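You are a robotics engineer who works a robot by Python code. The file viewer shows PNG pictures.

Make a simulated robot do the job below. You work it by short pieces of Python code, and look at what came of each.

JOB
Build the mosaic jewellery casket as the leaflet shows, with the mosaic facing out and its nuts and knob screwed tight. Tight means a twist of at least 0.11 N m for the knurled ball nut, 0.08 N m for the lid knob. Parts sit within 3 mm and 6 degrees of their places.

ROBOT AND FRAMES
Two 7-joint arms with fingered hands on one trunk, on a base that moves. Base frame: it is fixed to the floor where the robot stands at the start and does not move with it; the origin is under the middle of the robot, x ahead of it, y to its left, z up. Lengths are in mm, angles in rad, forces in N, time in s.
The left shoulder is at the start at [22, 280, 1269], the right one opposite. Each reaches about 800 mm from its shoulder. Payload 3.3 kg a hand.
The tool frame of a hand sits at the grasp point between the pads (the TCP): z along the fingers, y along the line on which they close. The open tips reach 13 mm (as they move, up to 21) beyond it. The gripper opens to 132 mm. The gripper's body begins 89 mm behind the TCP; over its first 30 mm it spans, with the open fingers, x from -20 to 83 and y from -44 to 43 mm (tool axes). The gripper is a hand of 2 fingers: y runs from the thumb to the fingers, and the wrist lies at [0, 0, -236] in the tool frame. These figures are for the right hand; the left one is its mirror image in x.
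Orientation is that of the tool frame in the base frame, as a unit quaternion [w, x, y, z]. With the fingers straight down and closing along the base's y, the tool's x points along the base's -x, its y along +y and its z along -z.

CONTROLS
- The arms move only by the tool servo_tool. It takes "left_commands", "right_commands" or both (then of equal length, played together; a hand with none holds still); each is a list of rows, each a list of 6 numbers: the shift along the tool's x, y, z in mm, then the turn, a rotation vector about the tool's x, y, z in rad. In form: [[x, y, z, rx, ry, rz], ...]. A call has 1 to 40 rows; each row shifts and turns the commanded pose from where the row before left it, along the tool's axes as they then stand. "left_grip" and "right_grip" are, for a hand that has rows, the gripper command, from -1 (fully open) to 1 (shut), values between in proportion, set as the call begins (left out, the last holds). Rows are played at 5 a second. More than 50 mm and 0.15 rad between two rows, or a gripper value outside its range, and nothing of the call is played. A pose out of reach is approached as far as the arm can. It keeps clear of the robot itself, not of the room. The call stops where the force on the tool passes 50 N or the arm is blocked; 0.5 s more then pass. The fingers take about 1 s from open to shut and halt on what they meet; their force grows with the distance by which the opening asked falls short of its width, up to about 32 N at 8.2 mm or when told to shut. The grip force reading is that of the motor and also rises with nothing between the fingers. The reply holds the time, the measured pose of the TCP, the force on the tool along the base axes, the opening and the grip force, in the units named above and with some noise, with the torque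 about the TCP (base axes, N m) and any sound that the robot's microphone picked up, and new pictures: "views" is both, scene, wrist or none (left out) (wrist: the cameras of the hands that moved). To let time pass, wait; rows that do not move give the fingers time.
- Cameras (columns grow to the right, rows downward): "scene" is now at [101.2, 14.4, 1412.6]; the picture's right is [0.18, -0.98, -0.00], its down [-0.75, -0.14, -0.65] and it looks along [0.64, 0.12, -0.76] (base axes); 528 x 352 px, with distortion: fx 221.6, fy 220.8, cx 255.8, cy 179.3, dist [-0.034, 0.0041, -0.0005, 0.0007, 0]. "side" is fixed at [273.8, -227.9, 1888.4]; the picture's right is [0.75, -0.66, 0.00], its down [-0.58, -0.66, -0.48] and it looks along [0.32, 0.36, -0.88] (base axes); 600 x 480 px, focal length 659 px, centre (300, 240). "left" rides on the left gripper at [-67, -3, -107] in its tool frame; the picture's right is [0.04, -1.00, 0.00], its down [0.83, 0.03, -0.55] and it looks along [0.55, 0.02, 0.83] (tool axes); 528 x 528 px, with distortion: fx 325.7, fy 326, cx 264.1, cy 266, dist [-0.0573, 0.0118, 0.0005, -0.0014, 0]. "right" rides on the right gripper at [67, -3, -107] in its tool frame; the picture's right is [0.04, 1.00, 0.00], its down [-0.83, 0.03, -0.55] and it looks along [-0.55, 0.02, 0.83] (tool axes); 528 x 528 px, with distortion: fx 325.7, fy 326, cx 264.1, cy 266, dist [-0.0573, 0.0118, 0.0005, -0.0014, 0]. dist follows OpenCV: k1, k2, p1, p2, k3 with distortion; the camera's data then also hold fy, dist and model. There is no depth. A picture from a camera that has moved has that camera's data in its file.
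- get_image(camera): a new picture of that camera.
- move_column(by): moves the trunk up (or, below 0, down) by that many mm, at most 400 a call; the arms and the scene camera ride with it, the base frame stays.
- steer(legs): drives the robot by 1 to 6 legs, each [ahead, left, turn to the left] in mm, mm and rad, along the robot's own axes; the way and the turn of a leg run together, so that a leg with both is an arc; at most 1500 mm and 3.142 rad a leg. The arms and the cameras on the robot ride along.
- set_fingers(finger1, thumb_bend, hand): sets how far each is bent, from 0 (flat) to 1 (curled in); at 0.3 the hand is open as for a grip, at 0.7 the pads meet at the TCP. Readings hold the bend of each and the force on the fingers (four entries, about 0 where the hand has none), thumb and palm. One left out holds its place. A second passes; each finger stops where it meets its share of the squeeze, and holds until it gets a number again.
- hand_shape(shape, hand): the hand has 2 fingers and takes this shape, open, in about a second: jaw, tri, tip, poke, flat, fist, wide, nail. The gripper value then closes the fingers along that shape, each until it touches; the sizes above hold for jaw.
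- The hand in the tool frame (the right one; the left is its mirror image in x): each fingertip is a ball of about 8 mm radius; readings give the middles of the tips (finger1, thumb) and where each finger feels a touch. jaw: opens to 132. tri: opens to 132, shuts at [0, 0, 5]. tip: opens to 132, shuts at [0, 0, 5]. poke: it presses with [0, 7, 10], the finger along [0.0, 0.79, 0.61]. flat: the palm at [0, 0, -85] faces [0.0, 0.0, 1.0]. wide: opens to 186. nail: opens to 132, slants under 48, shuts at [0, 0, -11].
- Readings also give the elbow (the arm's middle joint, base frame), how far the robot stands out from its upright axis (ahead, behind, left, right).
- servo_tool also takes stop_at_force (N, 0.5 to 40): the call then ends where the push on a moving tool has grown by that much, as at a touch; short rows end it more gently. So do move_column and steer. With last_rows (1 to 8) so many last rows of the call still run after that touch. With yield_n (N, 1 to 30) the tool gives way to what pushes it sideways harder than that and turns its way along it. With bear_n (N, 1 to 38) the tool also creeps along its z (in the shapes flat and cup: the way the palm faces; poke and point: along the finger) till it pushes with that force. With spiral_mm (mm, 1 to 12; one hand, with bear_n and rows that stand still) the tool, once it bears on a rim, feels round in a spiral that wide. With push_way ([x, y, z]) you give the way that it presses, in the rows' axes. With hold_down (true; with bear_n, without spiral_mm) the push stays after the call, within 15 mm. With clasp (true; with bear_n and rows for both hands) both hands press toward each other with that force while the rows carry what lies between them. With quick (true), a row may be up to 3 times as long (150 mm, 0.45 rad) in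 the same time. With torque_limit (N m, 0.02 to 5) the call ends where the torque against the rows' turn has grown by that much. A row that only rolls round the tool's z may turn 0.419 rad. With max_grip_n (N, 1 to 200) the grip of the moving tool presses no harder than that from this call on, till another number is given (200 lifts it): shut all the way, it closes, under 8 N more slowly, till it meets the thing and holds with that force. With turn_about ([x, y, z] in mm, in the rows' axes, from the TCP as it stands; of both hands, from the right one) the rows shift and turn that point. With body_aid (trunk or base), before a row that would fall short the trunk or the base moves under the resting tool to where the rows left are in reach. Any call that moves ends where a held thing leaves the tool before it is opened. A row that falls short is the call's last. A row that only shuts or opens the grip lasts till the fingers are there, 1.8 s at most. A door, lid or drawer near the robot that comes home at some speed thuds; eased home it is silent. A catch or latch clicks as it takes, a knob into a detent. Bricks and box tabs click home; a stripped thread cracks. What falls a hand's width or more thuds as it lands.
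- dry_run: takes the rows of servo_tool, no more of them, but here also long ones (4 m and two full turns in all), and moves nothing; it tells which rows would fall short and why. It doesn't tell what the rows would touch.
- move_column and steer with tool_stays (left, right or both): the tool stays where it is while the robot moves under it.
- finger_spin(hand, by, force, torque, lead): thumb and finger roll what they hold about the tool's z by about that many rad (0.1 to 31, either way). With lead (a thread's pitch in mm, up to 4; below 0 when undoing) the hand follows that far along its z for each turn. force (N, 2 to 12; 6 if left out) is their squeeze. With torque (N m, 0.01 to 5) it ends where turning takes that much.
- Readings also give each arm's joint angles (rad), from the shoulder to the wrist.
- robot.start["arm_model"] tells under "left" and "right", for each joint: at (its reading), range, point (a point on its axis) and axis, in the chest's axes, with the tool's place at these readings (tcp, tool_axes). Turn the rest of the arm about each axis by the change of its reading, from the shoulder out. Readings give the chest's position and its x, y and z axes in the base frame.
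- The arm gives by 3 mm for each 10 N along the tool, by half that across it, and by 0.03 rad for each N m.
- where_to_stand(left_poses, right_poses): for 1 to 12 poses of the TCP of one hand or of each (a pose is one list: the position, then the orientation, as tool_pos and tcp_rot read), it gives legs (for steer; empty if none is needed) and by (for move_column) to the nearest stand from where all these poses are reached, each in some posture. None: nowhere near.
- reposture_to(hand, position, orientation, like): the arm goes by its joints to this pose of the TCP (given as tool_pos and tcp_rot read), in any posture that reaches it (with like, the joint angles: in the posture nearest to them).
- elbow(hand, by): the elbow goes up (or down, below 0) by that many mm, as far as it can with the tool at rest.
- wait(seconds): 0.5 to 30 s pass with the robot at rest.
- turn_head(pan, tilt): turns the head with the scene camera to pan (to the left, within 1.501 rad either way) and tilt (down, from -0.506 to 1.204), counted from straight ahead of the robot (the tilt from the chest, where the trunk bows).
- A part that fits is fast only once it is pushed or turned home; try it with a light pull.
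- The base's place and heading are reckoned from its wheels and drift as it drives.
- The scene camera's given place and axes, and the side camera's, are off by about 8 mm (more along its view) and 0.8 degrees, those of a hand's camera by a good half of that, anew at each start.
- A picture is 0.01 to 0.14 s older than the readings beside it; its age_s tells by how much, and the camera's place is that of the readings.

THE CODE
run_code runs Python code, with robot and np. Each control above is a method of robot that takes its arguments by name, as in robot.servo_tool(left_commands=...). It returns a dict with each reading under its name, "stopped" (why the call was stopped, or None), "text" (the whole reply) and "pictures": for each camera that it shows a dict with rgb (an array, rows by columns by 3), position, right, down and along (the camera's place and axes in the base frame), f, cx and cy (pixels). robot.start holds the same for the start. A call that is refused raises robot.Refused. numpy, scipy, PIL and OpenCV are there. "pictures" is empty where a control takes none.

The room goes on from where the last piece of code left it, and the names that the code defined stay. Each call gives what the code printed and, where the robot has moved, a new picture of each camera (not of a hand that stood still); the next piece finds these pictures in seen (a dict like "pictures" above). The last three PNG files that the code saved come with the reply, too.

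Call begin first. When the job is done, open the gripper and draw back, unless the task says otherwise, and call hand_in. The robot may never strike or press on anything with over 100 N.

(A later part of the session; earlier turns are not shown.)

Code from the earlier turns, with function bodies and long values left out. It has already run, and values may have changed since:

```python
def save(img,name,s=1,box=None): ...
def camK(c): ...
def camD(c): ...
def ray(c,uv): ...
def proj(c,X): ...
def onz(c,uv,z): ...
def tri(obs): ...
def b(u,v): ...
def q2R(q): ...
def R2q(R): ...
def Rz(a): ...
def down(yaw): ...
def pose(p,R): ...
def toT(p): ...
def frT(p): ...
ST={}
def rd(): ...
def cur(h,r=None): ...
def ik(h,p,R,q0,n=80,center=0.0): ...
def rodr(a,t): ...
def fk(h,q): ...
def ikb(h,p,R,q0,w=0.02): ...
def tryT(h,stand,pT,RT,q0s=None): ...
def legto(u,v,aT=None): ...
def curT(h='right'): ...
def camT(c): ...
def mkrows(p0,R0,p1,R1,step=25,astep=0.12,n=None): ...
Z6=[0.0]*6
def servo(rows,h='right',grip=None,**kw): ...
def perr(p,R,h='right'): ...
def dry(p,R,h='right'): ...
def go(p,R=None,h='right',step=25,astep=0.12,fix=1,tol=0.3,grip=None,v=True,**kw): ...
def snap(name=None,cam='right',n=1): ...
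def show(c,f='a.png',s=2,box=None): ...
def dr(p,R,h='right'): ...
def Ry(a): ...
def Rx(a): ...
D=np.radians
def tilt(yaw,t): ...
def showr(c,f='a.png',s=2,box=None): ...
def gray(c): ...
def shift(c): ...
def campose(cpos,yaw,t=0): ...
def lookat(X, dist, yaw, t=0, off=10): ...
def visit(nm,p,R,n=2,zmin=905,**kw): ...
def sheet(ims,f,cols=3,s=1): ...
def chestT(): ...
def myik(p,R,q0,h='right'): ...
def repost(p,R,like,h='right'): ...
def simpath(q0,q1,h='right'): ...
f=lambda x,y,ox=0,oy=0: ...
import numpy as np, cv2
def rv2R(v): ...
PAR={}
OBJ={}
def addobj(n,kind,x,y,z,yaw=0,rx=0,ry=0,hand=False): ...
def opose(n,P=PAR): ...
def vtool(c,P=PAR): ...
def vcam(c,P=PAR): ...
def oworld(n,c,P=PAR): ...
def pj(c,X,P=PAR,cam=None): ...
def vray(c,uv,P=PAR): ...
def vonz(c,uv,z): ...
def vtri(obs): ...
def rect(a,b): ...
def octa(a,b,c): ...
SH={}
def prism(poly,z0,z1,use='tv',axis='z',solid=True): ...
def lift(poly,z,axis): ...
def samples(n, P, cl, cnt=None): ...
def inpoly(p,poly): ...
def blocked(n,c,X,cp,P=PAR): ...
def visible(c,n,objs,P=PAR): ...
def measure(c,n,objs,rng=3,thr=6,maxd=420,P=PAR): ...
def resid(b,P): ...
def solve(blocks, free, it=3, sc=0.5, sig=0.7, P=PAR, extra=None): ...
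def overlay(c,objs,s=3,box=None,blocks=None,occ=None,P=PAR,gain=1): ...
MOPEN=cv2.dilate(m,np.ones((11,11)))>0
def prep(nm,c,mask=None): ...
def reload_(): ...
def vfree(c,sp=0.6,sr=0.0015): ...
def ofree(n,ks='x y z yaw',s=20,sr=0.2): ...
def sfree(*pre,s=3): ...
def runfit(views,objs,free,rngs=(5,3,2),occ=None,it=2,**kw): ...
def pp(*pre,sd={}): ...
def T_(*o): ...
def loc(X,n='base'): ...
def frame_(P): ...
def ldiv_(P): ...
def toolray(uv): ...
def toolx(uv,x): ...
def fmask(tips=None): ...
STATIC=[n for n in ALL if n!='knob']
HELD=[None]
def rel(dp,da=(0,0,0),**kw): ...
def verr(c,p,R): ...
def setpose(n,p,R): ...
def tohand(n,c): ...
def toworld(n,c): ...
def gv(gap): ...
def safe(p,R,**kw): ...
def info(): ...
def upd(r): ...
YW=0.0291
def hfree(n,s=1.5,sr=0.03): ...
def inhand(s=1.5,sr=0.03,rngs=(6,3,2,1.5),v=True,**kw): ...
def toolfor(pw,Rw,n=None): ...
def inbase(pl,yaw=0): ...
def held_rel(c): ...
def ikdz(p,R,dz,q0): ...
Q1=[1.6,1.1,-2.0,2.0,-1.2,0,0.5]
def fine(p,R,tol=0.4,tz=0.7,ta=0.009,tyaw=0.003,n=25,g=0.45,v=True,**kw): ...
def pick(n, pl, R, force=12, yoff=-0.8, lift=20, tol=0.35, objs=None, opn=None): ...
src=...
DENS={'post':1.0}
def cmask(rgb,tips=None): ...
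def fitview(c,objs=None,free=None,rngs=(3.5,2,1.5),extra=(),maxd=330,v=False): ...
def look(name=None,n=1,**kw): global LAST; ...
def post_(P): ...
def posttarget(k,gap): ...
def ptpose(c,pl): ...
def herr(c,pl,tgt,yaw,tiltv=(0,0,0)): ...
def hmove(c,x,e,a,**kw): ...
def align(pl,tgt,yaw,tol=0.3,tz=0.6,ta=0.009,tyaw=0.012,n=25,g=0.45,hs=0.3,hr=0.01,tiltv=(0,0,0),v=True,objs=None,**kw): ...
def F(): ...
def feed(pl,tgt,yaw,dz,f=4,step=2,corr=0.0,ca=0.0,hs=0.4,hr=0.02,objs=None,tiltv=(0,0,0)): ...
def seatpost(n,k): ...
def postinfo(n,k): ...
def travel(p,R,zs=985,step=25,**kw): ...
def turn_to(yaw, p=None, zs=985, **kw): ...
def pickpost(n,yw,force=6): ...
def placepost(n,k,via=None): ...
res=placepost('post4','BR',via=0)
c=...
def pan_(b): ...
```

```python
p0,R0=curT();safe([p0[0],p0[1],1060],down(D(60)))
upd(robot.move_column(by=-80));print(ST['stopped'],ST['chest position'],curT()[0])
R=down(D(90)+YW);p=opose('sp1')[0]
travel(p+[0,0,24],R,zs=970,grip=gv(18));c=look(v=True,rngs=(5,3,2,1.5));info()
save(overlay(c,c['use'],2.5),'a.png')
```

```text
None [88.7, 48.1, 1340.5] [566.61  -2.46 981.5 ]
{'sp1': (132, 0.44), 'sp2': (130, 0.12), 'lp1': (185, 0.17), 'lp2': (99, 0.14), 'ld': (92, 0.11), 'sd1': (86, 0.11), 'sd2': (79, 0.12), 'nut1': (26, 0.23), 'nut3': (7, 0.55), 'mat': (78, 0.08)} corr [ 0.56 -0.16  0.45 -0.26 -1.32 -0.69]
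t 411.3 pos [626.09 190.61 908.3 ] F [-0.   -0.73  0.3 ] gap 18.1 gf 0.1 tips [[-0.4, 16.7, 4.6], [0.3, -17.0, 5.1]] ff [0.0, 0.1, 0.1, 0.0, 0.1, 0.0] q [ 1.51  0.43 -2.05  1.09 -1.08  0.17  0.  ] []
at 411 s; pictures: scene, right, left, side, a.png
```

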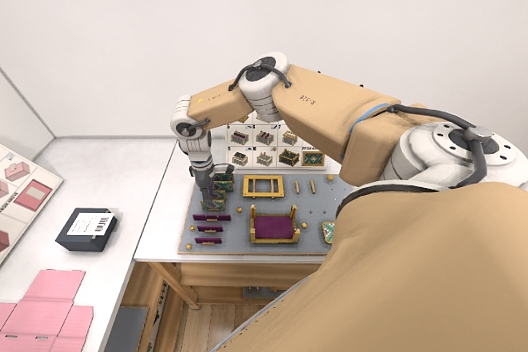

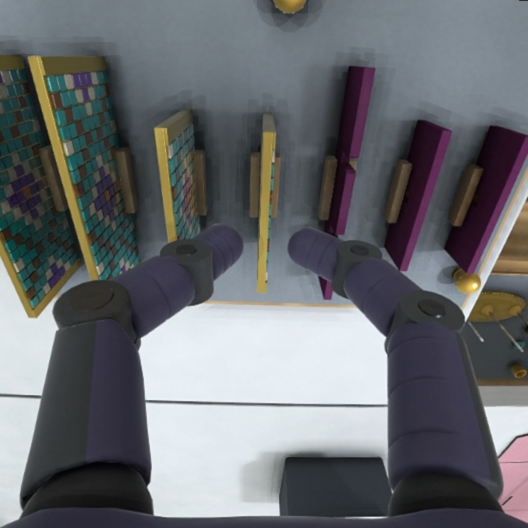

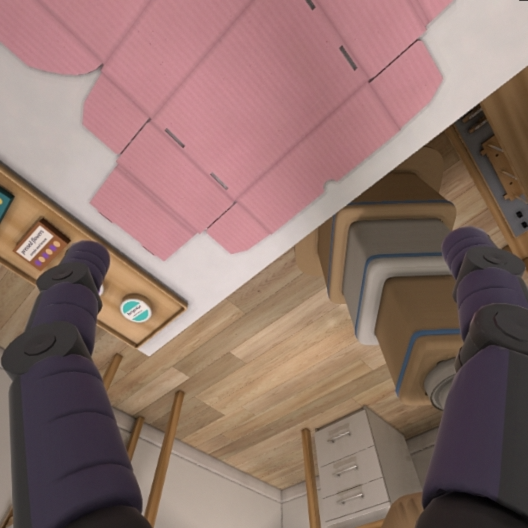

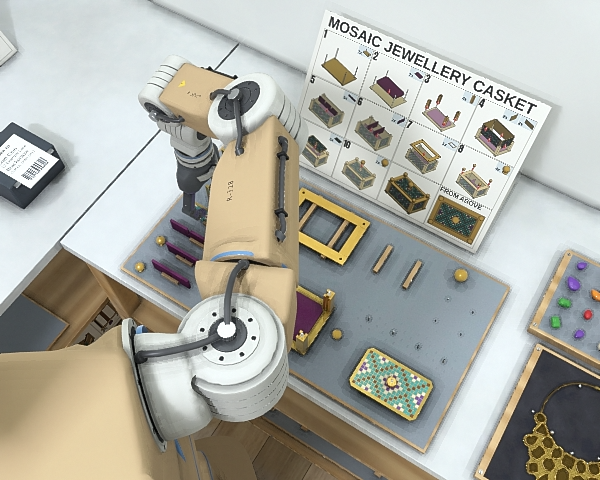

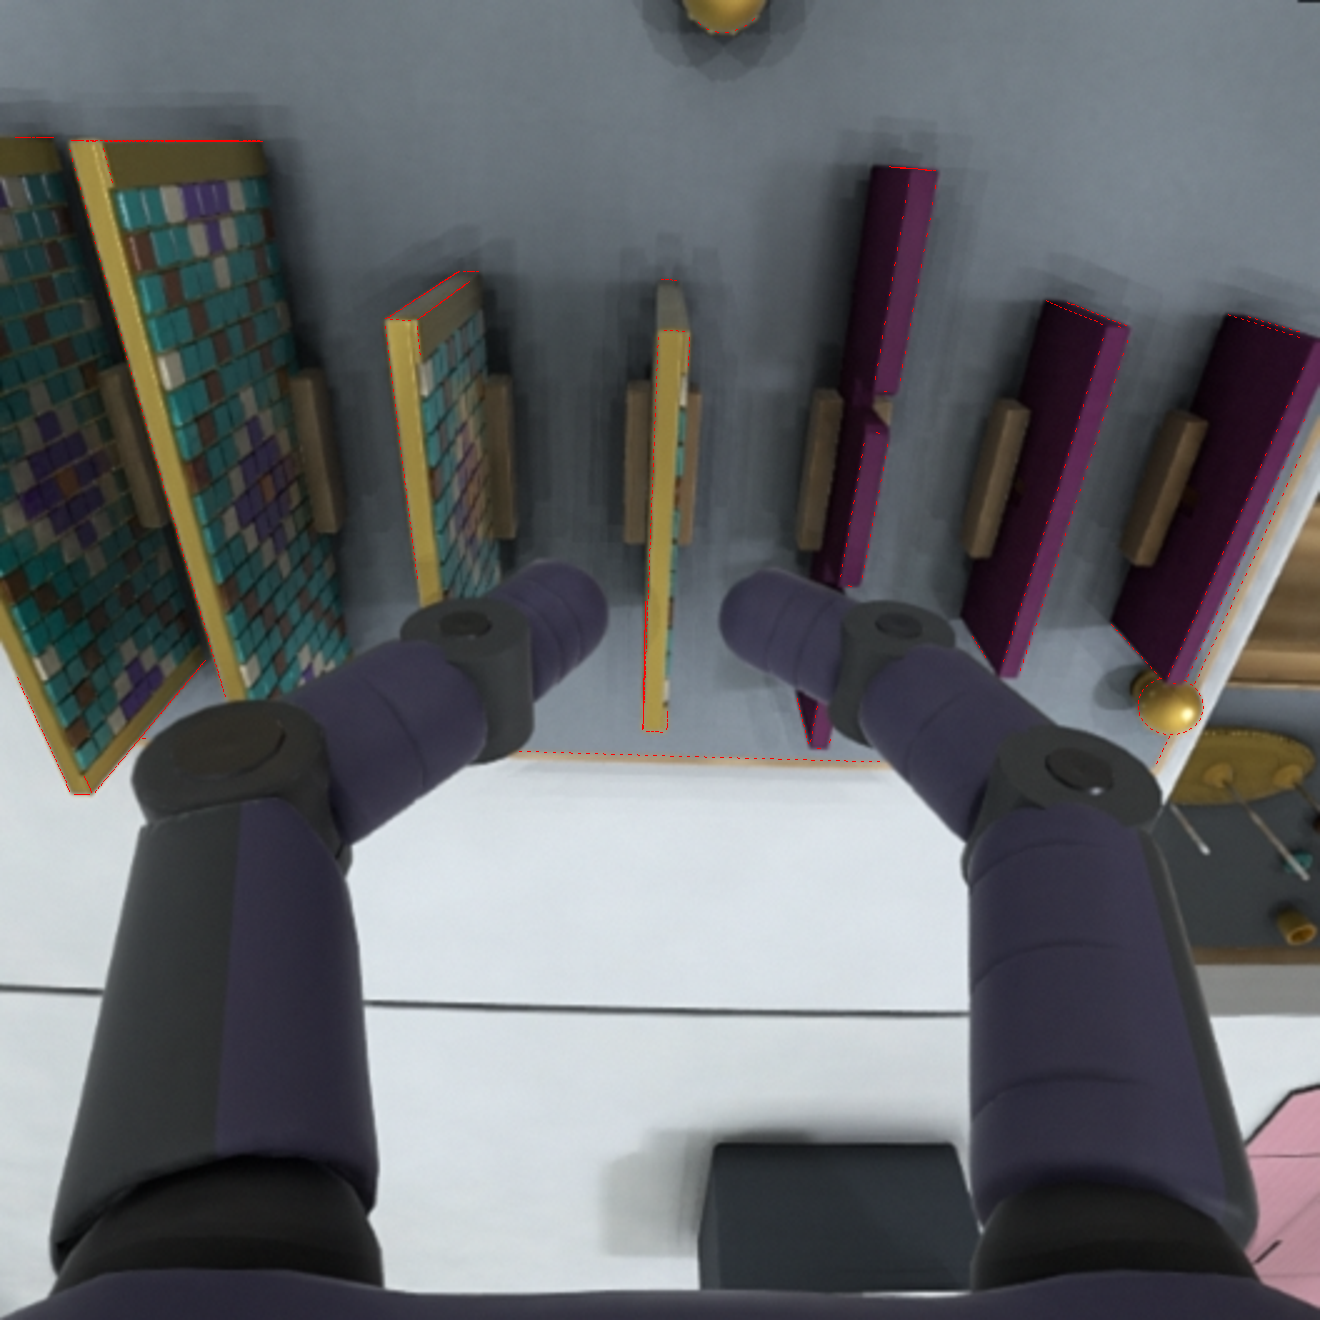

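```python
c=pick('sp1',opose('sp1')[0]-[0,0,9],R,force=7,yoff=0,lift=16)
c=inhand(rngs=(3,2,1.5),s=1,sr=0.03,n=2)
upd(robot.wait(seconds=3));print(F());info();c=inhand(rngs=(3,2,1.5),s=1,sr=0.03,n=2)
save(overlay(c,c['use'],5,(160,90,380,350)),'a.png')
```

```text
fine [1.56, 0.08, 0.15, 0.33, 0.25, 0.52, 0.4, 0.36, 0.67, 0.55, 0.04, 0.6, 0.6, 0.53, 0.11, 0.81, 0.7, 0.61, 0.55, 1.01, 0.25, 0.49, 0.24] [-0.23  0.04 -0.1 ] [3.3 1.8 1.9]
sp1 x=0.03 y=0.23 z=3.90 rx=0.0017 ry=-0.0033 yaw=-1.5687
t 423.3 pos [628.3  188.92 881.2 ] F [-0.46 -0.49  0.9 ] gap 1.6 gf 7.6 tips [[0.4, 9.0, 5.5], [-0.3, -8.5, 4.1]] ff [6.4, 0.0, 0.0, 0.0, 6.3, 0.1] q [ 1.44  0.4  -2.07  1.   -1.03  0.17 -0.02] [('right_touch', [[0.3, 2.5, 5.4], [0.6, -1.9, 4.2]])]
t 424.3 pos [626.2  189.22 897.8 ] F [ 0.15  0.16 -0.9 ] gap 1.6 gf 6.8 tips [[0.4, 9.0, 5.5], [-0.3, -8.5, 4.1]] ff [6.5, 0.0, 0.1, 0.0, 6.4, 0.1] q [ 1.48  0.42 -2.05  1.06 -1.07  0.16 -0.  ] [('right_touch', [[0.2, 2.7, 5.3], [0.7, -1.7, 3.9]])]
{'sp2': (143, 0.11), 'lp1': (184, 0.18), 'lp2': (66, 0.19), 'ld': (88, 0.14), 'sd1': (92, 0.1), 'sd2': (58, 0.12), 'nut1': (24, 0.3), 'nut3': (8, 0.65), 'mat': (67, 0.1), 'sp1': (125, 0.27)} corr [ 0.31 -0.42 -0.72 -1.1   0.07 -0.64]
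sp1 x=0.14(0.14) y=0.56(0.041) z=3.97(0.33) rx=-0.0097(0.0041) ry=-0.0016(0.004) yaw=-1.5708(0.0012)
{'sp2': (138, 0.11), 'lp1': (184, 0.18), 'lp2': (65, 0.19), 'ld': (88, 0.14), 'sd1': (90, 0.12), 'sd2': (58, 0.12), 'nut1': (25, 0.28), 'nut3': (8, 0.66), 'mat': (71, 0.1), 'sp1': (123, 0.19)} corr [ 0.31 -0.42 -0.72 -1.05  0.17 -0.64]
sp1 x=0.16(0.15) y=0.60(0.042) z=3.95(0.33) rx=-0.0150(0.0034) ry=-0.0012(0.0042) yaw=-1.5706(0.0012)
[-0.06 -0.05 -0.58]
t 427.3 pos [626.41 189.58 897.9 ] F [ 0.59  0.24 -0.5 ] gap 1.6 gf 7.4 tips [[0.4, 9.0, 5.5], [-0.3, -8.5, 4.1]] ff [6.4, 0.0, 0.0, 0.1, 6.4, 0.0] q [ 1.48  0.42 -2.05  1.05 -1.07  0.16 -0.01] [('right_touch', [[-0.1, 2.9, 4.5], [-0.3, -1.6, 3.3]])]
{'sp2': (140, 0.1), 'lp1': (184, 0.18), 'lp2': (67, 0.25), 'ld': (87, 0.15), 'sd1': (89, 0.12), 'sd2': (58, 0.13), 'nut1': (24, 0.25), 'nut3': (8, 0.61), 'mat': (75, 0.18), 'sp1': (123, 0.19)} corr [ 0.4  -0.39 -0.65 -0.7  -0.24 -0.83]
sp1 x=0.13(0.14) y=0.60(0.042) z=3.93(0.33) rx=-0.0140(0.0033) ry=-0.0029(0.0041) yaw=-1.5708(0.0013)
at 427 s; pictures: scene, right, side, a.png
```

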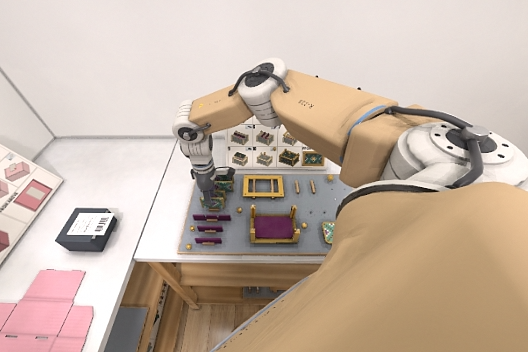

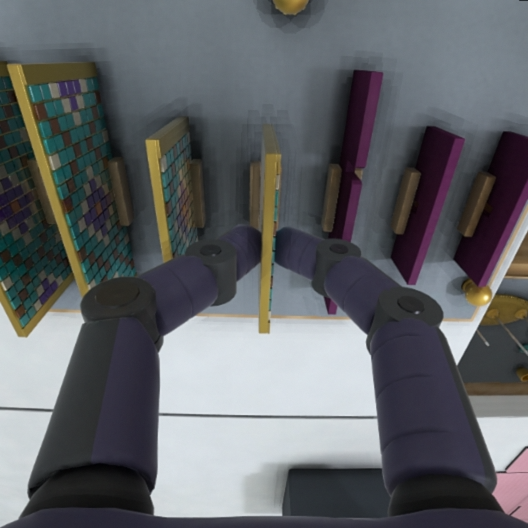

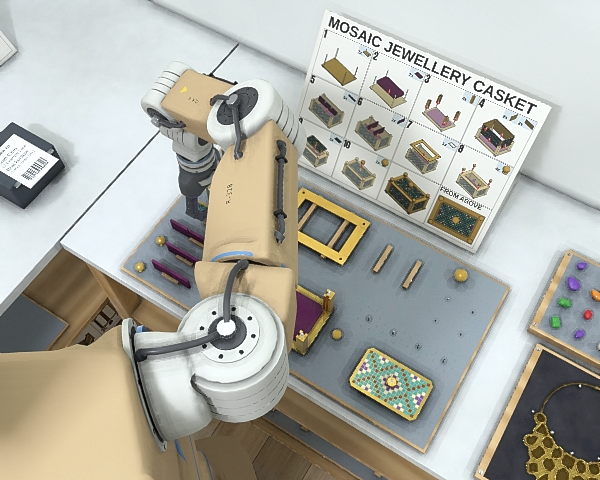

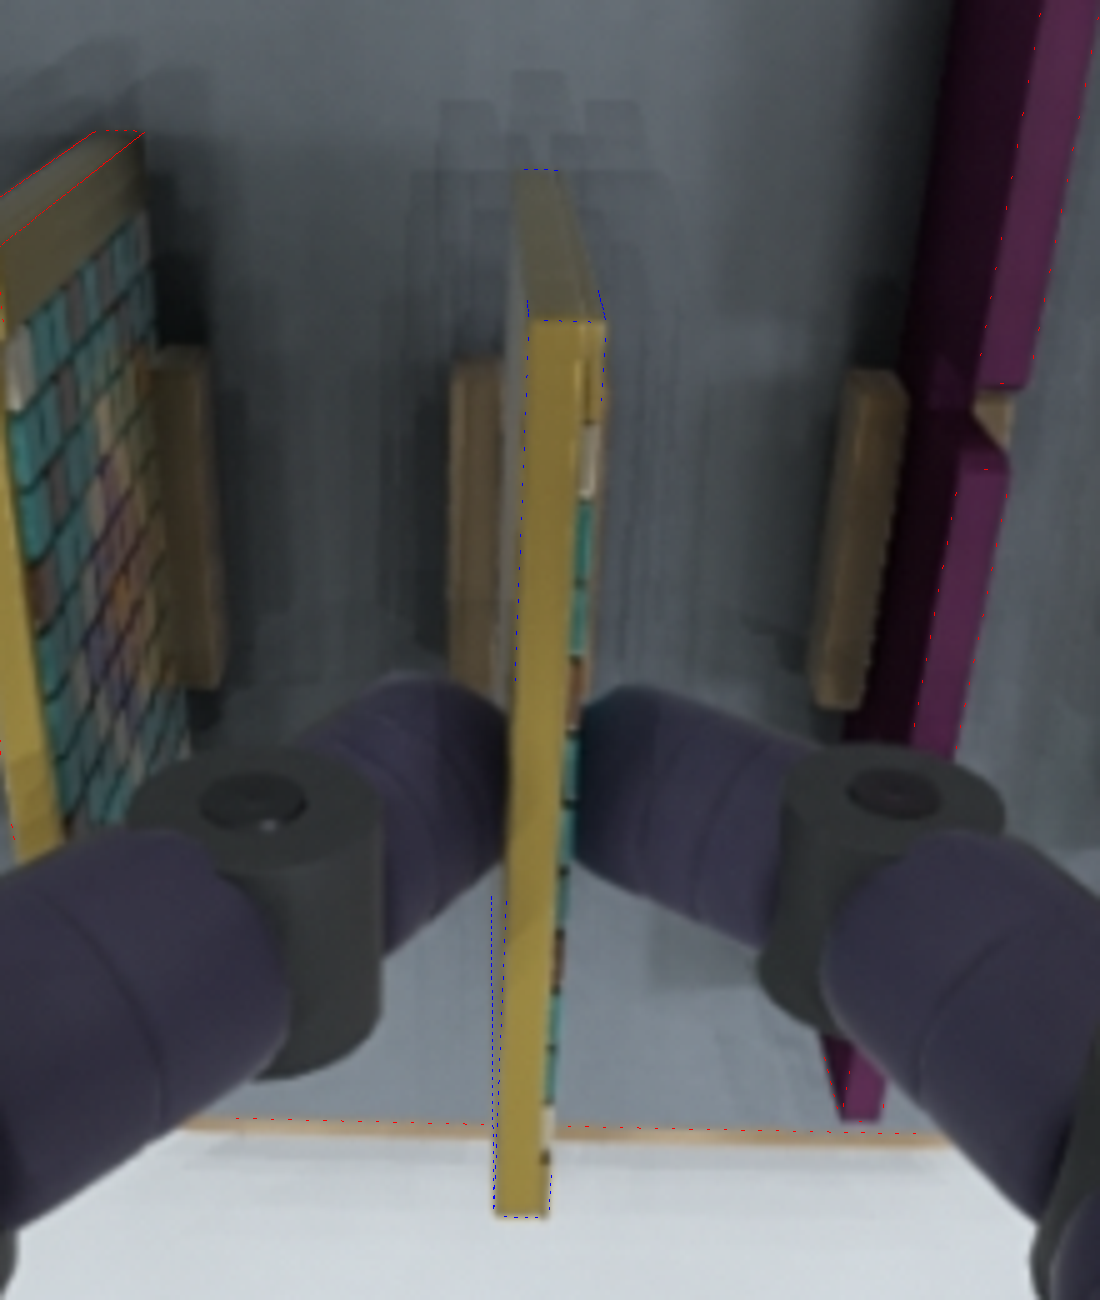

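```python
src=src.replace("(tl_*Y[:,2]/c['f']>0.12)","(tl_*Y[:,2]/c['f']>(0.015 if OBJ[n]['hand'] else 0.08))");reload_()
def pan_(b):
    def f_(P):
        t,h,L=P['PAN.t'],P['PAN.h'],P[b]
        return [prism(rect(t,L),-h,0,'vb'),('seg',(t,-L,0),(t,L,0)),('seg',(-t,-L,0),(t,-L,0)),('seg',(-t,L,0),(t,L,0)),('seg',(-t,-L,0),(-t,-L+6,0)),('seg',(-t,L-6,0),(-t,L,0))]
    return f_
SH['lpan']=pan_('LPAN.b');SH['span']=pan_('SPAN.b')
c=inhand(rngs=(3,2,1.5),s=1,sr=0.03,n=2)
SIDE={'L':('post1','post2',-90),'R':('post3','post4',90),'F':('post1','post3',0),'B':('post2','post4',180)}
def groove(k):
    a,b_,yw=SIDE[k];pa,pb=opose(a),opose(b_);out=[]
    for (p,R),o in((pa,pb[0]),(pb,pa[0])):
        ds=[R@[1,0,0],R@[0,-1,0]];d=max(ds,key=lambda v:v@(o-p));out.append((loc(p+d*5.3),loc(p+d*PAR['POST.d'])))
    m=(out[0][0]+out[1][0])/2;d=out[1][0]-out[0][0];ny=Rz(D(yw))@[0,1,0];d=d*np.sign(d@ny)
    return np.array([m[0],m[1],0]),D(yw)+np.arctan2(np.cross(ny,d)[2],ny@d),np.linalg.norm(out[1][1]-out[0][1])
for k in SIDE: print(k,groove(k))
T,yw,_=groove('L');PB=[0,0,-56]
p0,R0=curT();safe([p0[0],p0[1],985],R0,step=15)
pT,R=toolfor(*inbase(T+[0,0,74+56],yw));print(pT);safe(pT,R,step=15,astep=0.08)
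c=inhand(rngs=(5,3,2,1.5),s=0.5,sr=0.02,n=2);print(ptpose(c,[0,-38.9,-56]),ptpose(c,[0,38.9,-56]))
save(overlay(c,c['use'],4,(130,30,400,350)),'a.png')
```

```text
{'sp2': (158, 0.13), 'lp1': (231, 0.25), 'lp2': (67, 0.24), 'ld': (88, 0.17), 'sd1': (91, 0.13), 'sd2': (58, 0.12), 'nut1': (25, 0.27), 'nut3': (8, 0.6), 'mat': (76, 0.17), 'sp1': (222, 0.24)} corr [ 0.39 -0.39 -0.65 -0.68 -0.24 -0.86]
sp1 x=0.13(0.13) y=0.61(0.039) z=3.94(0.31) rx=-0.0179(0.0013) ry=-0.0030(0.0038) yaw=-1.5692(0.00095)
L (array([-0.  , 66.18,  0.  ]), np.float64(-1.572574657006007), np.float64(78.33465198170668))
R (array([  0.37, -65.84,   0.  ]), np.float64(1.57143492952044), np.float64(78.82286670058735))
F (array([-42.64,   0.28,   0.  ]), np.float64(0.0025043465898063728), np.float64(124.84620888199433))
B (array([43.  ,  0.03,  0.  ]), np.float64(3.1486919924653325), np.float64(124.67495451545719))
[555.22  48.04 968.54]
{'base': (125, 0.16), 'frm': (99, 0.14), 'sp2': (80, 0.07), 'lp1': (157, 0.16), 'lp2': (79, 0.34), 'ld': (119, 0.09), 'sd1': (90, 0.14), 'sd2': (78, 0.3), 'nut2': (12, 0.46), 'nut4': (28, 0.17), 'mat': (174, 0.16), 'pad': (146, 0.36), 'post1': (95, 0.23), 'post2': (21, 0.29), 'post3': (213, 0.1), 'post4': (205, 0.23), 'sp1': (238, 0.16)} corr [ 0.24 -0.33  0.01  0.07  1.37 -0.22]
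sp1 x=0.13(0.12) y=0.56(0.037) z=4.00(0.26) rx=-0.0216(0.0012) ry=-0.0046(0.0033) yaw=-1.5716(0.00092)
[-40.37  67.14  74.44] [37.43 66.34 74.13]
at 434 s; pictures: scene, right, side, a.png
```

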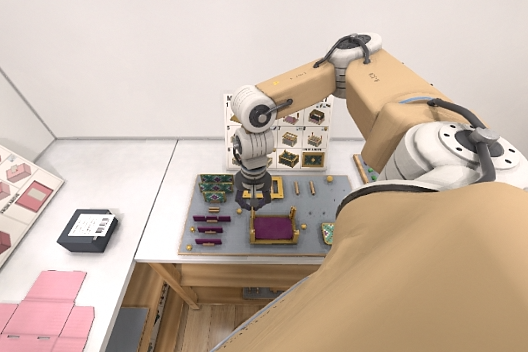

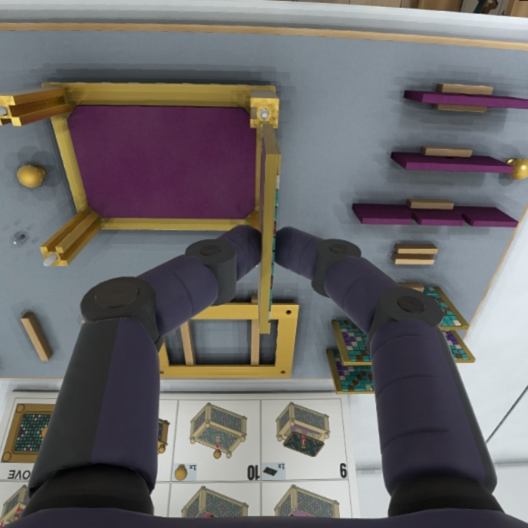

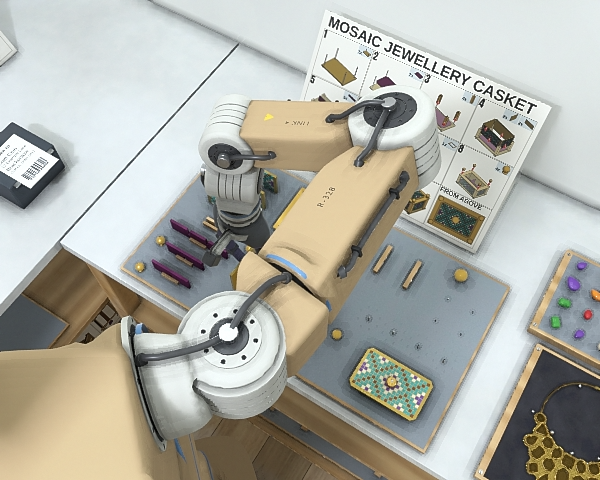

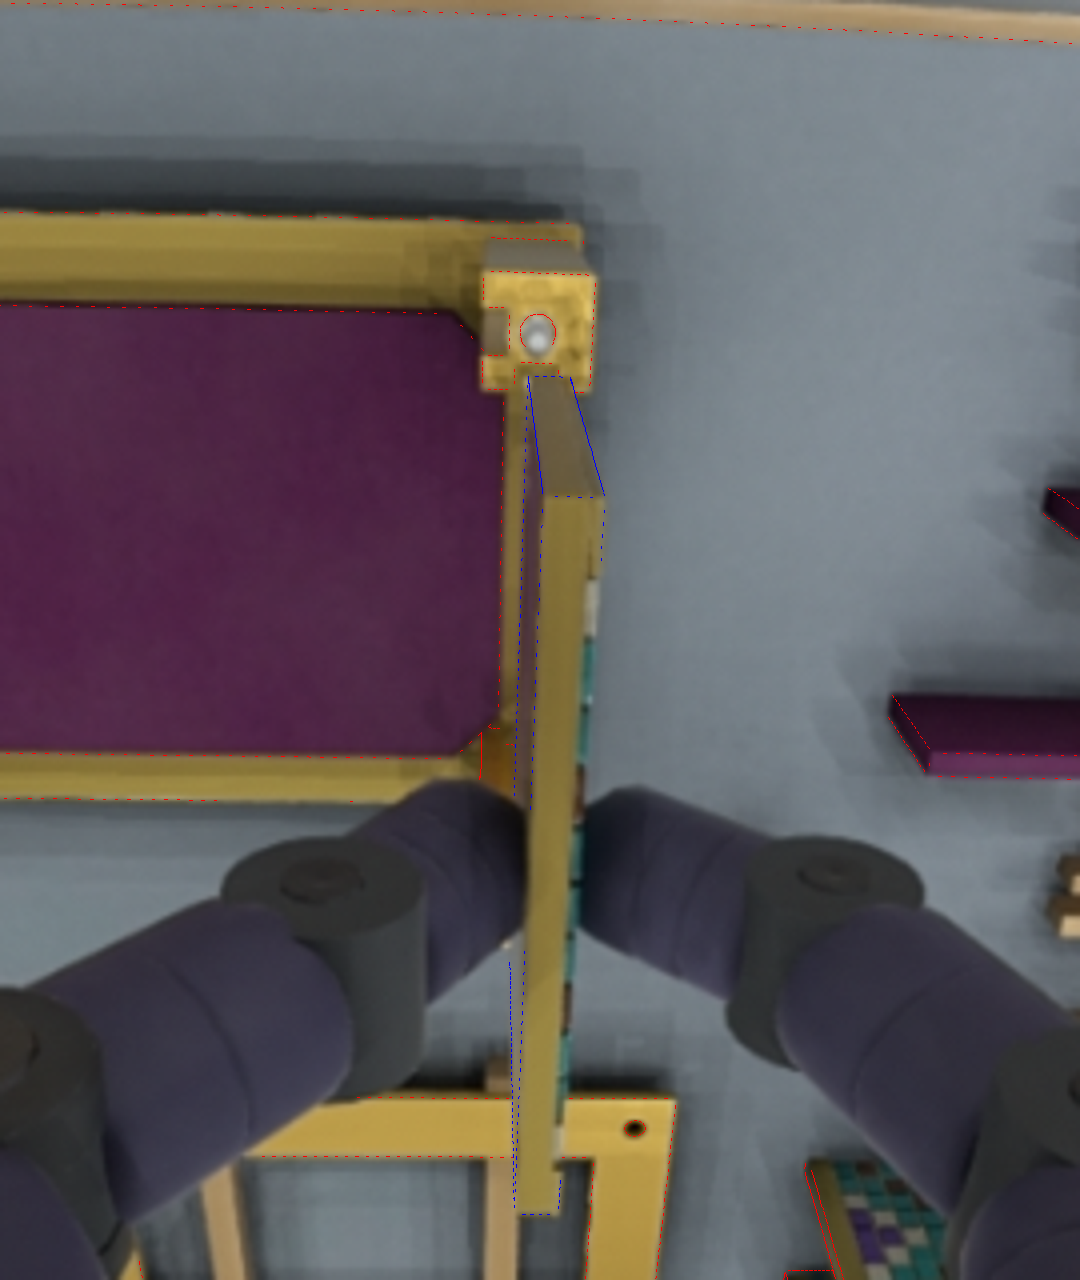

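```python
def ends(c,L): return ptpose(c,[0,-L,-56]),ptpose(c,[0,L,-56])
CAS=['base','post1','post2','post3','post4']
c=align(PB,T+[0,0,70],yw,tol=0.6,tz=1.5,tyaw=0.004,hs=0.2,hr=0.005)
e,a,x=herr(c,PB,T+[0,0,59],yw);hmove(c,x,e,a*0,step=3,stop_at_force=2)
c=align(PB,T+[0,0,57.6],yw,tol=0.18,tz=0.5,tyaw=0.003,hs=0.1,hr=0.003,n=40,g=0.4);print(ends(c,38.9))
if c['ok']:
    st=feed(PB,T,yw,3.5,f=2.5,step=1,hs=0.3,hr=0.01);print(ends(LAST,38.9))
save(overlay(LAST,LAST['use'],4,(130,30,400,350)),'a.png')
```

```text
align [1.58, 1.36, 0.26] [ 0.23 -0.11 -0.05] [ 0.3 -5.2  0. ]
sp1 x=0.11 y=0.54 z=4.01 rx=-0.0213 ry=-0.0045 yaw=-1.5723
align [0.67, 0.35, 0.34, 0.37, 0.64, 0.62, 0.29, 0.31, 0.81, 0.08, 0.1, 0.94, 0.73, 0.67, 0.74, 0.34, 0.56, 0.76, 0.59, 0.38, 0.28, 0.41, 0.77, 0.82, 0.3, 0.35, 0.46, 0.47, 0.05] [-0.   -0.05 -0.05] [ 3.  -6.5 -1.1]
sp1 x=0.04 y=0.58 z=4.15 rx=-0.0238 ry=-0.0028 yaw=-1.5710
(array([-38.9 ,  66.25,  57.9 ]), array([38.9 , 66.2 , 57.39]))
pt [ 0.23 66.55 53.96] ang [-4.  9. -2.] F [-0.1  0.2 -0.4] inhand [    0.      0.5     4.1   -24.7    -0.4 -1574.4]
(array([-38.67,  66.7 ,  54.32]), array([39.13, 66.4 , 53.61]))
at 450 s; pictures: scene, right, side, a.png
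```

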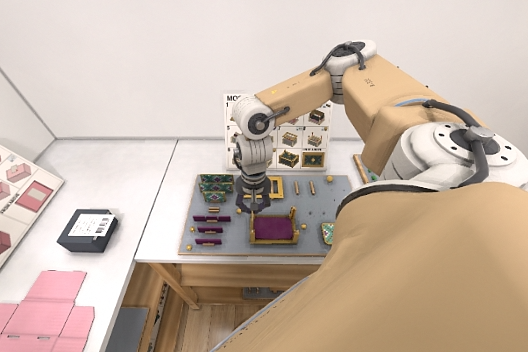

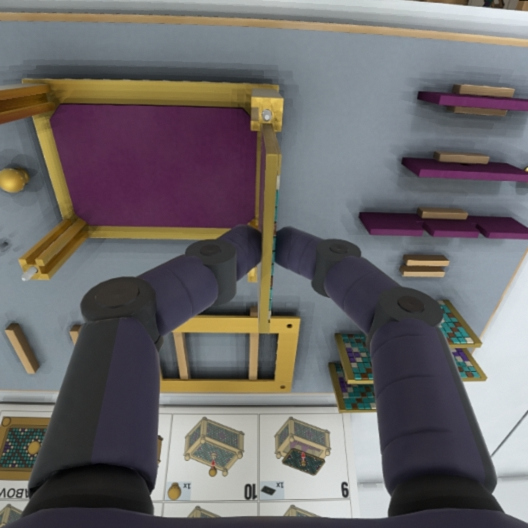

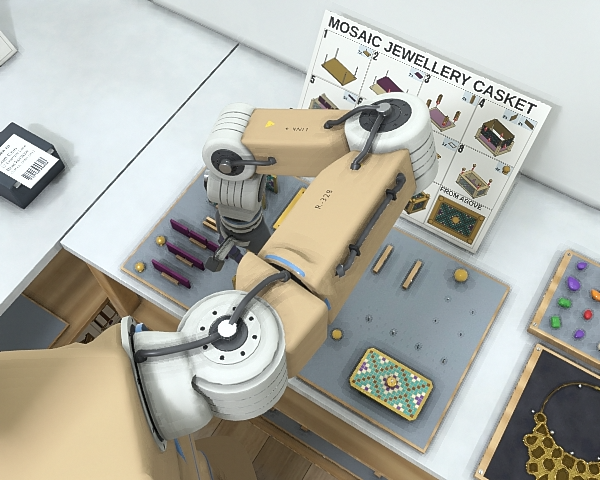

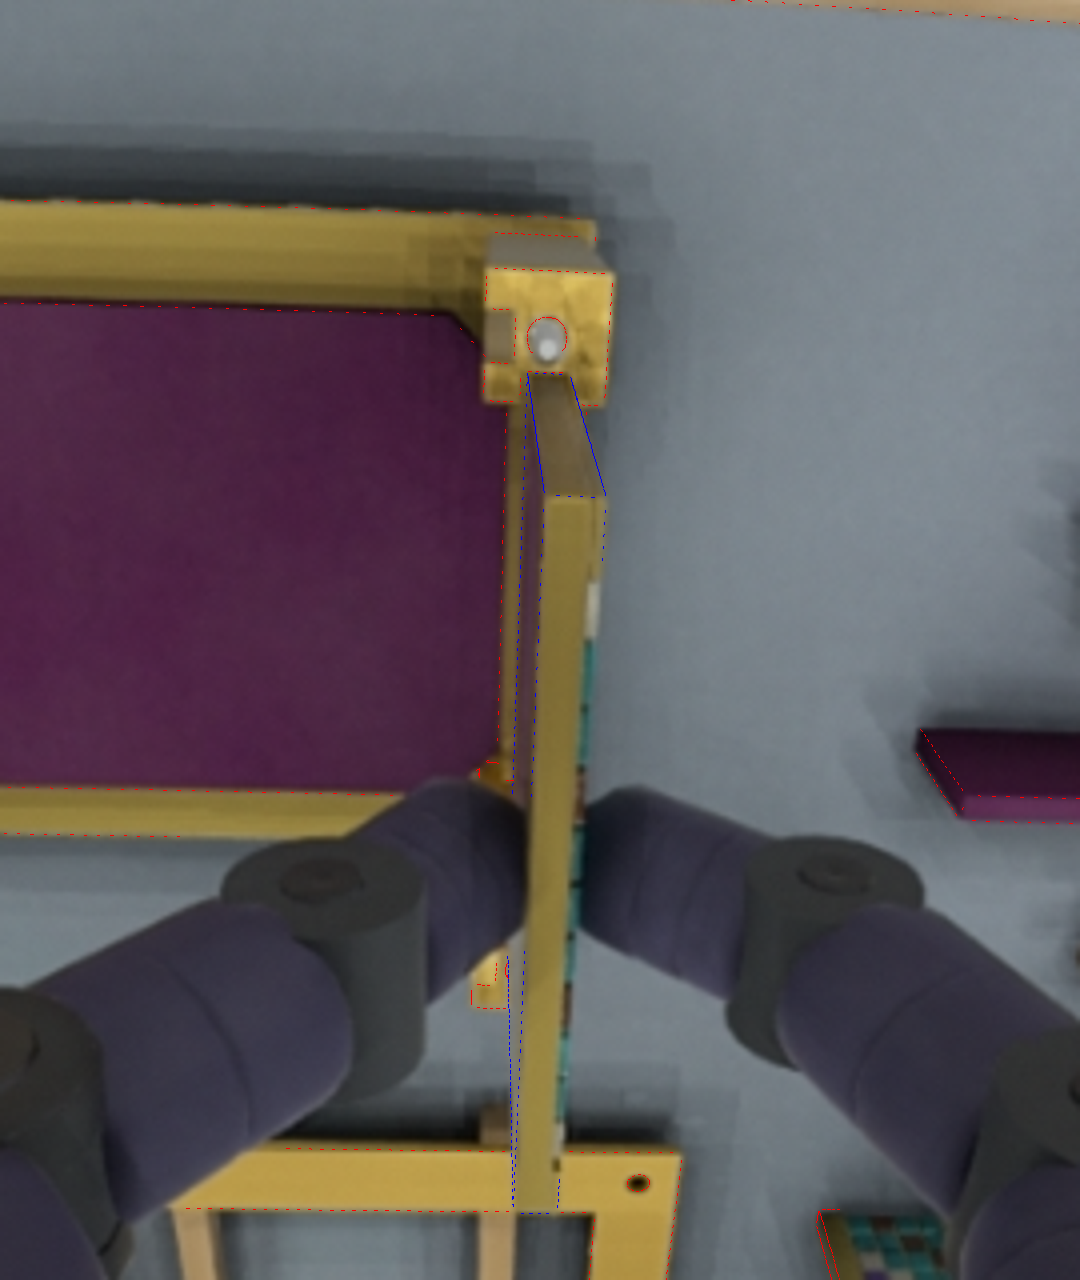

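```python
PM=[0,0,-25]
def slidein(n,T,yw,steps=(6,10,12,12,9)):
    for dz in steps:
        if feed(PM,T,yw,dz,step=3,corr=0.5,f=3.5): return 'stop'
    z=ptpose(LAST,PB)[2]
    feed(PM,T,yw,z-0.1,step=1.2,corr=0.3,f=2.5);info();print('bottom',ptpose(LAST,PB))
    return 'down' if ptpose(LAST,PB)[2]<1.5 else 'high'
def release(n,T,yw,gap=18,h=56):
    servo([Z6]*3,grip=gv(gap));OBJ[n]['hand']=False;HELD[0]=None;setpose(n,*inbase(T+[0,0,h],yw));STATIC.append(n)
    rel([0,0,40],step=8)
    c=look(free={**ofree(n,'x y z yaw',s=0.5,sr=0.01),**ofree('base','x y yaw',s=0.1,sr=0.001)},v=True,n=2);print(n,loc(opose(n)[0]),PAR[n+'.yaw']-PAR['base.yaw']);pp('base')
    return c
res=slidein('sp1',T,yw);print(res)
if res=='down': c=release('sp1',T,yw)
save(overlay(LAST,LAST['use'],2.5),'a.png')
```

```text
pt [ 0.44 65.87 79.5 ] ang [ 2.  8. -1.] F [-0.2  0.  -0.6] inhand [    0.1     0.5     4.    -19.     -1.8 -1573. ]
pt [-0.1  65.9  69.03] ang [-0. -4. -1.] F [ 0.2 -0.1 -0.8] inhand [   -0.      0.6     3.9   -21.7   -15.2 -1572.9]
pt [-0.23 66.22 57.67] ang [ -1. -11.  -0.] F [-0.1 -0.1 -0.7] inhand [    0.      0.6     3.9   -23.2   -22.2 -1572.6]
pt [ 0.27 65.7  44.81] ang [-17.  -1.   1.] F [ 0.5 -0.1 -0.5] inhand [    0.1     0.6     4.    -38.    -11.6 -1571.8]
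pt [-0.36 65.94 35.76] ang [-17.   0.   2.] F [ 0.3  0.  -0.8] inhand [   -0.      0.6     4.    -37.8   -10.  -1570.4]
pt [-0.28 65.98 30.79] ang [-6. -1.  1.] F [ 0.2 -0.2 -0.5] inhand [   -0.      0.6     4.    -27.    -12.1 -1571.6]
t 460.7 pos [555.09  48.72 894.5 ] F [ 0.84 -0.35 -0.5 ] gap 1.6 gf 6.8 tips [[0.4, 9.0, 5.5], [-0.3, -8.5, 4.1]] ff [6.5, 0.1, 0.0, 0.0, 6.6, 0.0] q [ 1.37  0.93 -1.93  1.9  -1.08 -0.28  1.79] [('right_touch', [[-0.5, 3.5, 4.4], [0.7, -2.0, 5.5]])]
bottom [-0.24 65.81 -0.21]
down
{'base': (158, 0.12), 'frm': (312, 0.17), 'sp2': (49, 0.08), 'lp1': (185, 0.22), 'lp2': (150, 0.44), 'ld': (75, 0.06), 'sd1': (64, 0.15), 'sd2': (55, 0.27), 'nut3': (6, 0.26), 'nut4': (8, 0.36), 'mat': (146, 0.23), 'pad': (128, 0.32), 'post1': (91, 0.33), 'post2': (257, 0.26), 'post3': (94, 0.21), 'post4': (199, 0.3), 'sp1': (172, 0.38)} corr [ 0.43 -0.2   0.41  0.61  2.35  0.37]
sp1 [-0.37 65.93 57.42] -1.5720367530308434
base x=557.22 y=-17.62 z=842.49 rx=0.0000 ry=0.0000 yaw=0.0291
at 463 s; pictures: scene, right, side, a.png
```

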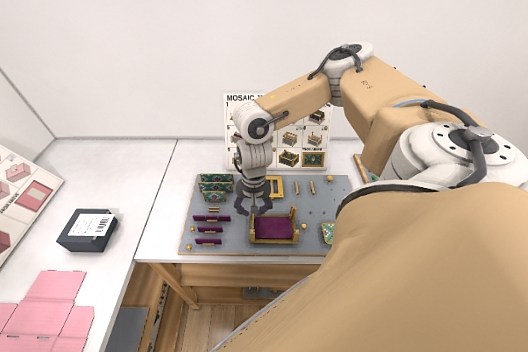

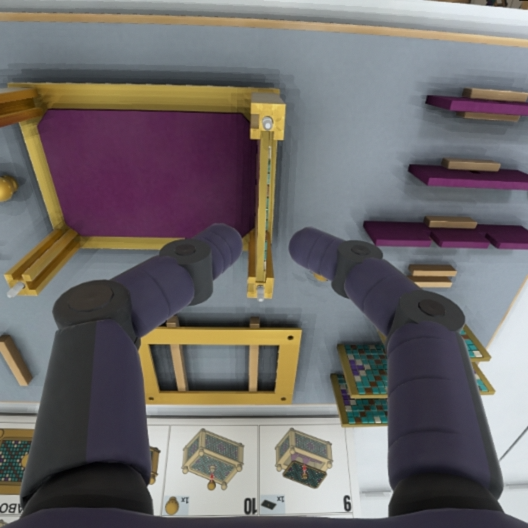

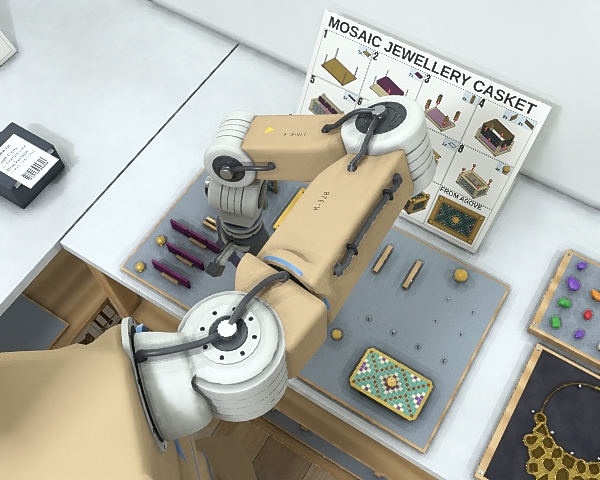

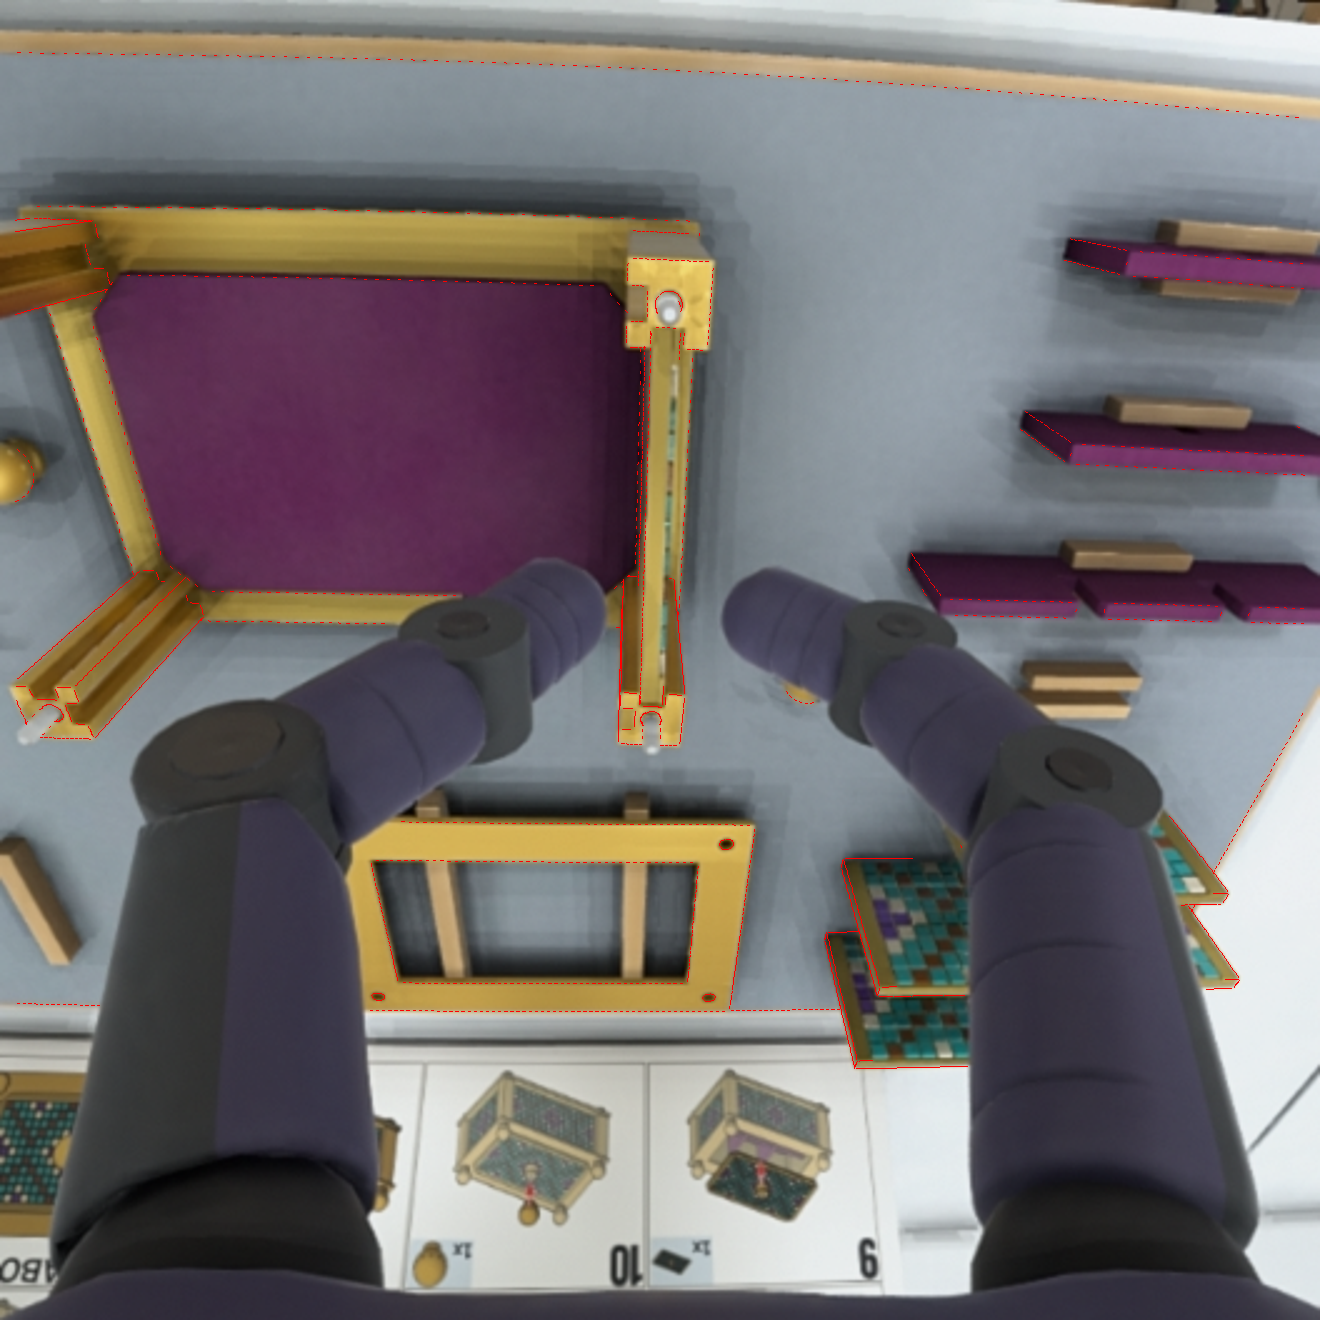

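```python
setpose('sp1',*inbase([0,66,56],D(-90)))
def pickpanel(n,yw=90,t=0,force=7,depth=9,gap=18):
    R=Rz(YW)@tilt(D(yw),D(t));p=opose(n)[0]
    travel(p+[0,0,24],R,zs=960,grip=gv(gap));c=look(v=True,rngs=(5,3,2,1.5))
    c=pick(n,p-[0,0,depth],R,force=force,yoff=0.2,lift=16,tol=0.45)
    c=inhand(rngs=(3,2,1.5),s=1,sr=0.03,n=2)
def startpanel(n,k,via=None,L=38.9):
    T,yw,_=groove(k)
    p0,R0=curT();safe([p0[0],p0[1],985],R0,step=15)
    pT,R=toolfor(*inbase(T+[0,0,76+56],yw));print(pT)
    if via is not None: safe(via[0],via[1],step=15,astep=0.08)
    safe(pT,R,step=15,astep=0.08)
    c=inhand(rngs=(5,3,2,1.5),s=0.5,sr=0.02,n=2);print(ends(c,L))
    c=align(PB,T+[0,0,70],yw,tol=0.6,tz=1.5,tyaw=0.004,hs=0.2,hr=0.005)
    if not c['ok']: return 'not aligned',T,yw
    e,a,x=herr(c,PB,T+[0,0,59.5],yw);r=hmove(c,x,e,a*0,step=3,stop_at_force=2)
    c=align(PB,T+[0,0,57.8],yw,tol=0.2,tz=0.5,tyaw=0.003,hs=0.1,hr=0.003,n=50,g=0.4);print(ends(c,L))
    if not c['ok']: return 'not aligned',T,yw
    st=feed(PB,T,yw,4,f=2.5,step=1,hs=0.3,hr=0.01);en=ends(LAST,L);print(en)
    return ('in' if not st and max(en[0][2],en[1][2])<55.5 else 'caught'),T,yw
pickpanel('sp2')
res,T,yw=startpanel('sp2','R');print(res)
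save(overlay(LAST,LAST['use'],4,(130,30,400,350)),'a.png')
```

```text
{'sp2': (267, 0.44), 'lp1': (221, 0.27), 'lp2': (223, 0.28), 'ld': (93, 0.1), 'sd1': (81, 0.09), 'sd2': (9, 0.07), 'nut1': (11, 0.21), 'nut2': (16, 0.31), 'nut3': (14, 0.62), 'mat': (123, 0.16)} corr [ 0.5  -0.22  0.01 -0.87 -0.33  0.74]
fine [0.62, 0.39, 0.64, 1.03, 0.23, 0.82, 0.98, 0.38, 0.4] [ 0.06 -0.4   0.26] [ 0.4 -0.3  2.9]
sp2 x=-0.40 y=0.15 z=4.26 rx=-0.0004 ry=-0.0004 yaw=-1.5675
t 475.9 pos [669.43 190.98 880.9 ] F [ 0.05 -0.54 -0.5 ] gap 0.0 gf 6.9 tips [[-0.2, 8.2, 5.6], [0.4, -7.7, 5.1]] ff [6.3, 0.0, 0.1, 0.0, 6.3, 0.1] q [ 1.42  0.3  -2.23  0.69 -0.96  0.41 -0.13] [('right_touch', [[-0.2, 3.3, 5.0], [-0.3, -2.3, 4.6]])]
t 476.9 pos [668.86 191.87 897.9 ] F [ 0.32  0.74 -0.8 ] gap 0.0 gf 6.5 tips [[-0.2, 8.2, 5.6], [0.4, -7.7, 5.1]] ff [6.4, 0.1, 0.0, 0.0, 6.4, 0.1] q [ 1.46  0.33 -2.2   0.76 -0.99  0.38 -0.12] [('right_touch', [[0.8, 2.4, 5.6], [0.6, -1.5, 5.4]])]
{'lp1': (209, 0.31), 'lp2': (239, 0.26), 'ld': (97, 0.1), 'sd1': (58, 0.13), 'sd2': (4, 0.04), 'nut2': (22, 0.17), 'nut3': (9, 0.87), 'mat': (111, 0.17), 'sp2': (209, 0.29)} corr [ 0.26 -0.42 -0.32 -0.84 -0.22 -1.55]
sp2 x=-0.24(0.15) y=0.34(0.039) z=4.16(0.33) rx=-0.0133(0.0015) ry=-0.0025(0.0043) yaw=-1.5691(0.00097)
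{'lp1': (208, 0.33), 'lp2': (236, 0.26), 'ld': (97, 0.1), 'sd1': (58, 0.12), 'sd2': (4, 0.04), 'nut2': (22, 0.17), 'nut3': (9, 0.74), 'mat': (111, 0.19), 'sp2': (211, 0.29)} corr [ 0.26 -0.42 -0.32 -0.84 -0.17 -1.56]
sp2 x=-0.24(0.15) y=0.32(0.04) z=4.15(0.33) rx=-0.0130(0.0015) ry=-0.0027(0.0042) yaw=-1.5689(0.00097)
[559.24 -83.11 970.33]
{'base': (107, 0.12), 'lid': (106, 0.33), 'nut4': (29, 0.1), 'mat': (109, 0.15), 'pad': (145, 0.26), 'post1': (195, 0.19), 'post2': (217, 0.22), 'post3': (27, 0.36), 'post4': (93, 0.26), 'sp1': (74, 0.23), 'sp2': (250, 0.22)} corr [ 0.25  0.21  0.31 -0.37  0.3   0.17]
sp2 x=-0.63(0.12) y=0.38(0.034) z=4.56(0.3) rx=-0.0304(0.0013) ry=0.0104(0.0036) yaw=-1.5701(0.00088)
(array([ 42.17, -65.4 ,  73.69]), array([-35.62, -65.47,  72.57]))
align [3.0, 1.18, 0.36] [ 0.35 -0.09 -0.55] [-1.  -6.3  1. ]
sp2 x=-0.56 y=0.38 z=4.52 rx=-0.0305 ry=0.0016 yaw=-1.5710
align [0.19, 0.27, 0.17] [-0.11  0.13 -0.04] [-2.7 -3.8  1.1]
sp2 x=-0.56 y=0.38 z=4.49 rx=-0.0315 ry=0.0038 yaw=-1.5712
(array([ 39.35, -65.96,  57.7 ]), array([-38.45, -65.88,  57.99]))
pt [  0.25 -66.09  53.84] ang [ 4.  5. -2.] F [ 0.4  0.3 -0.7] inhand [   -0.5     0.4     4.4   -33.2     2.9 -1572.4]
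(array([ 39.15, -66.17,  53.65]), array([-38.65, -66.01,  54.04]))
in
at 488 s; pictures: scene, right, side, a.png
```

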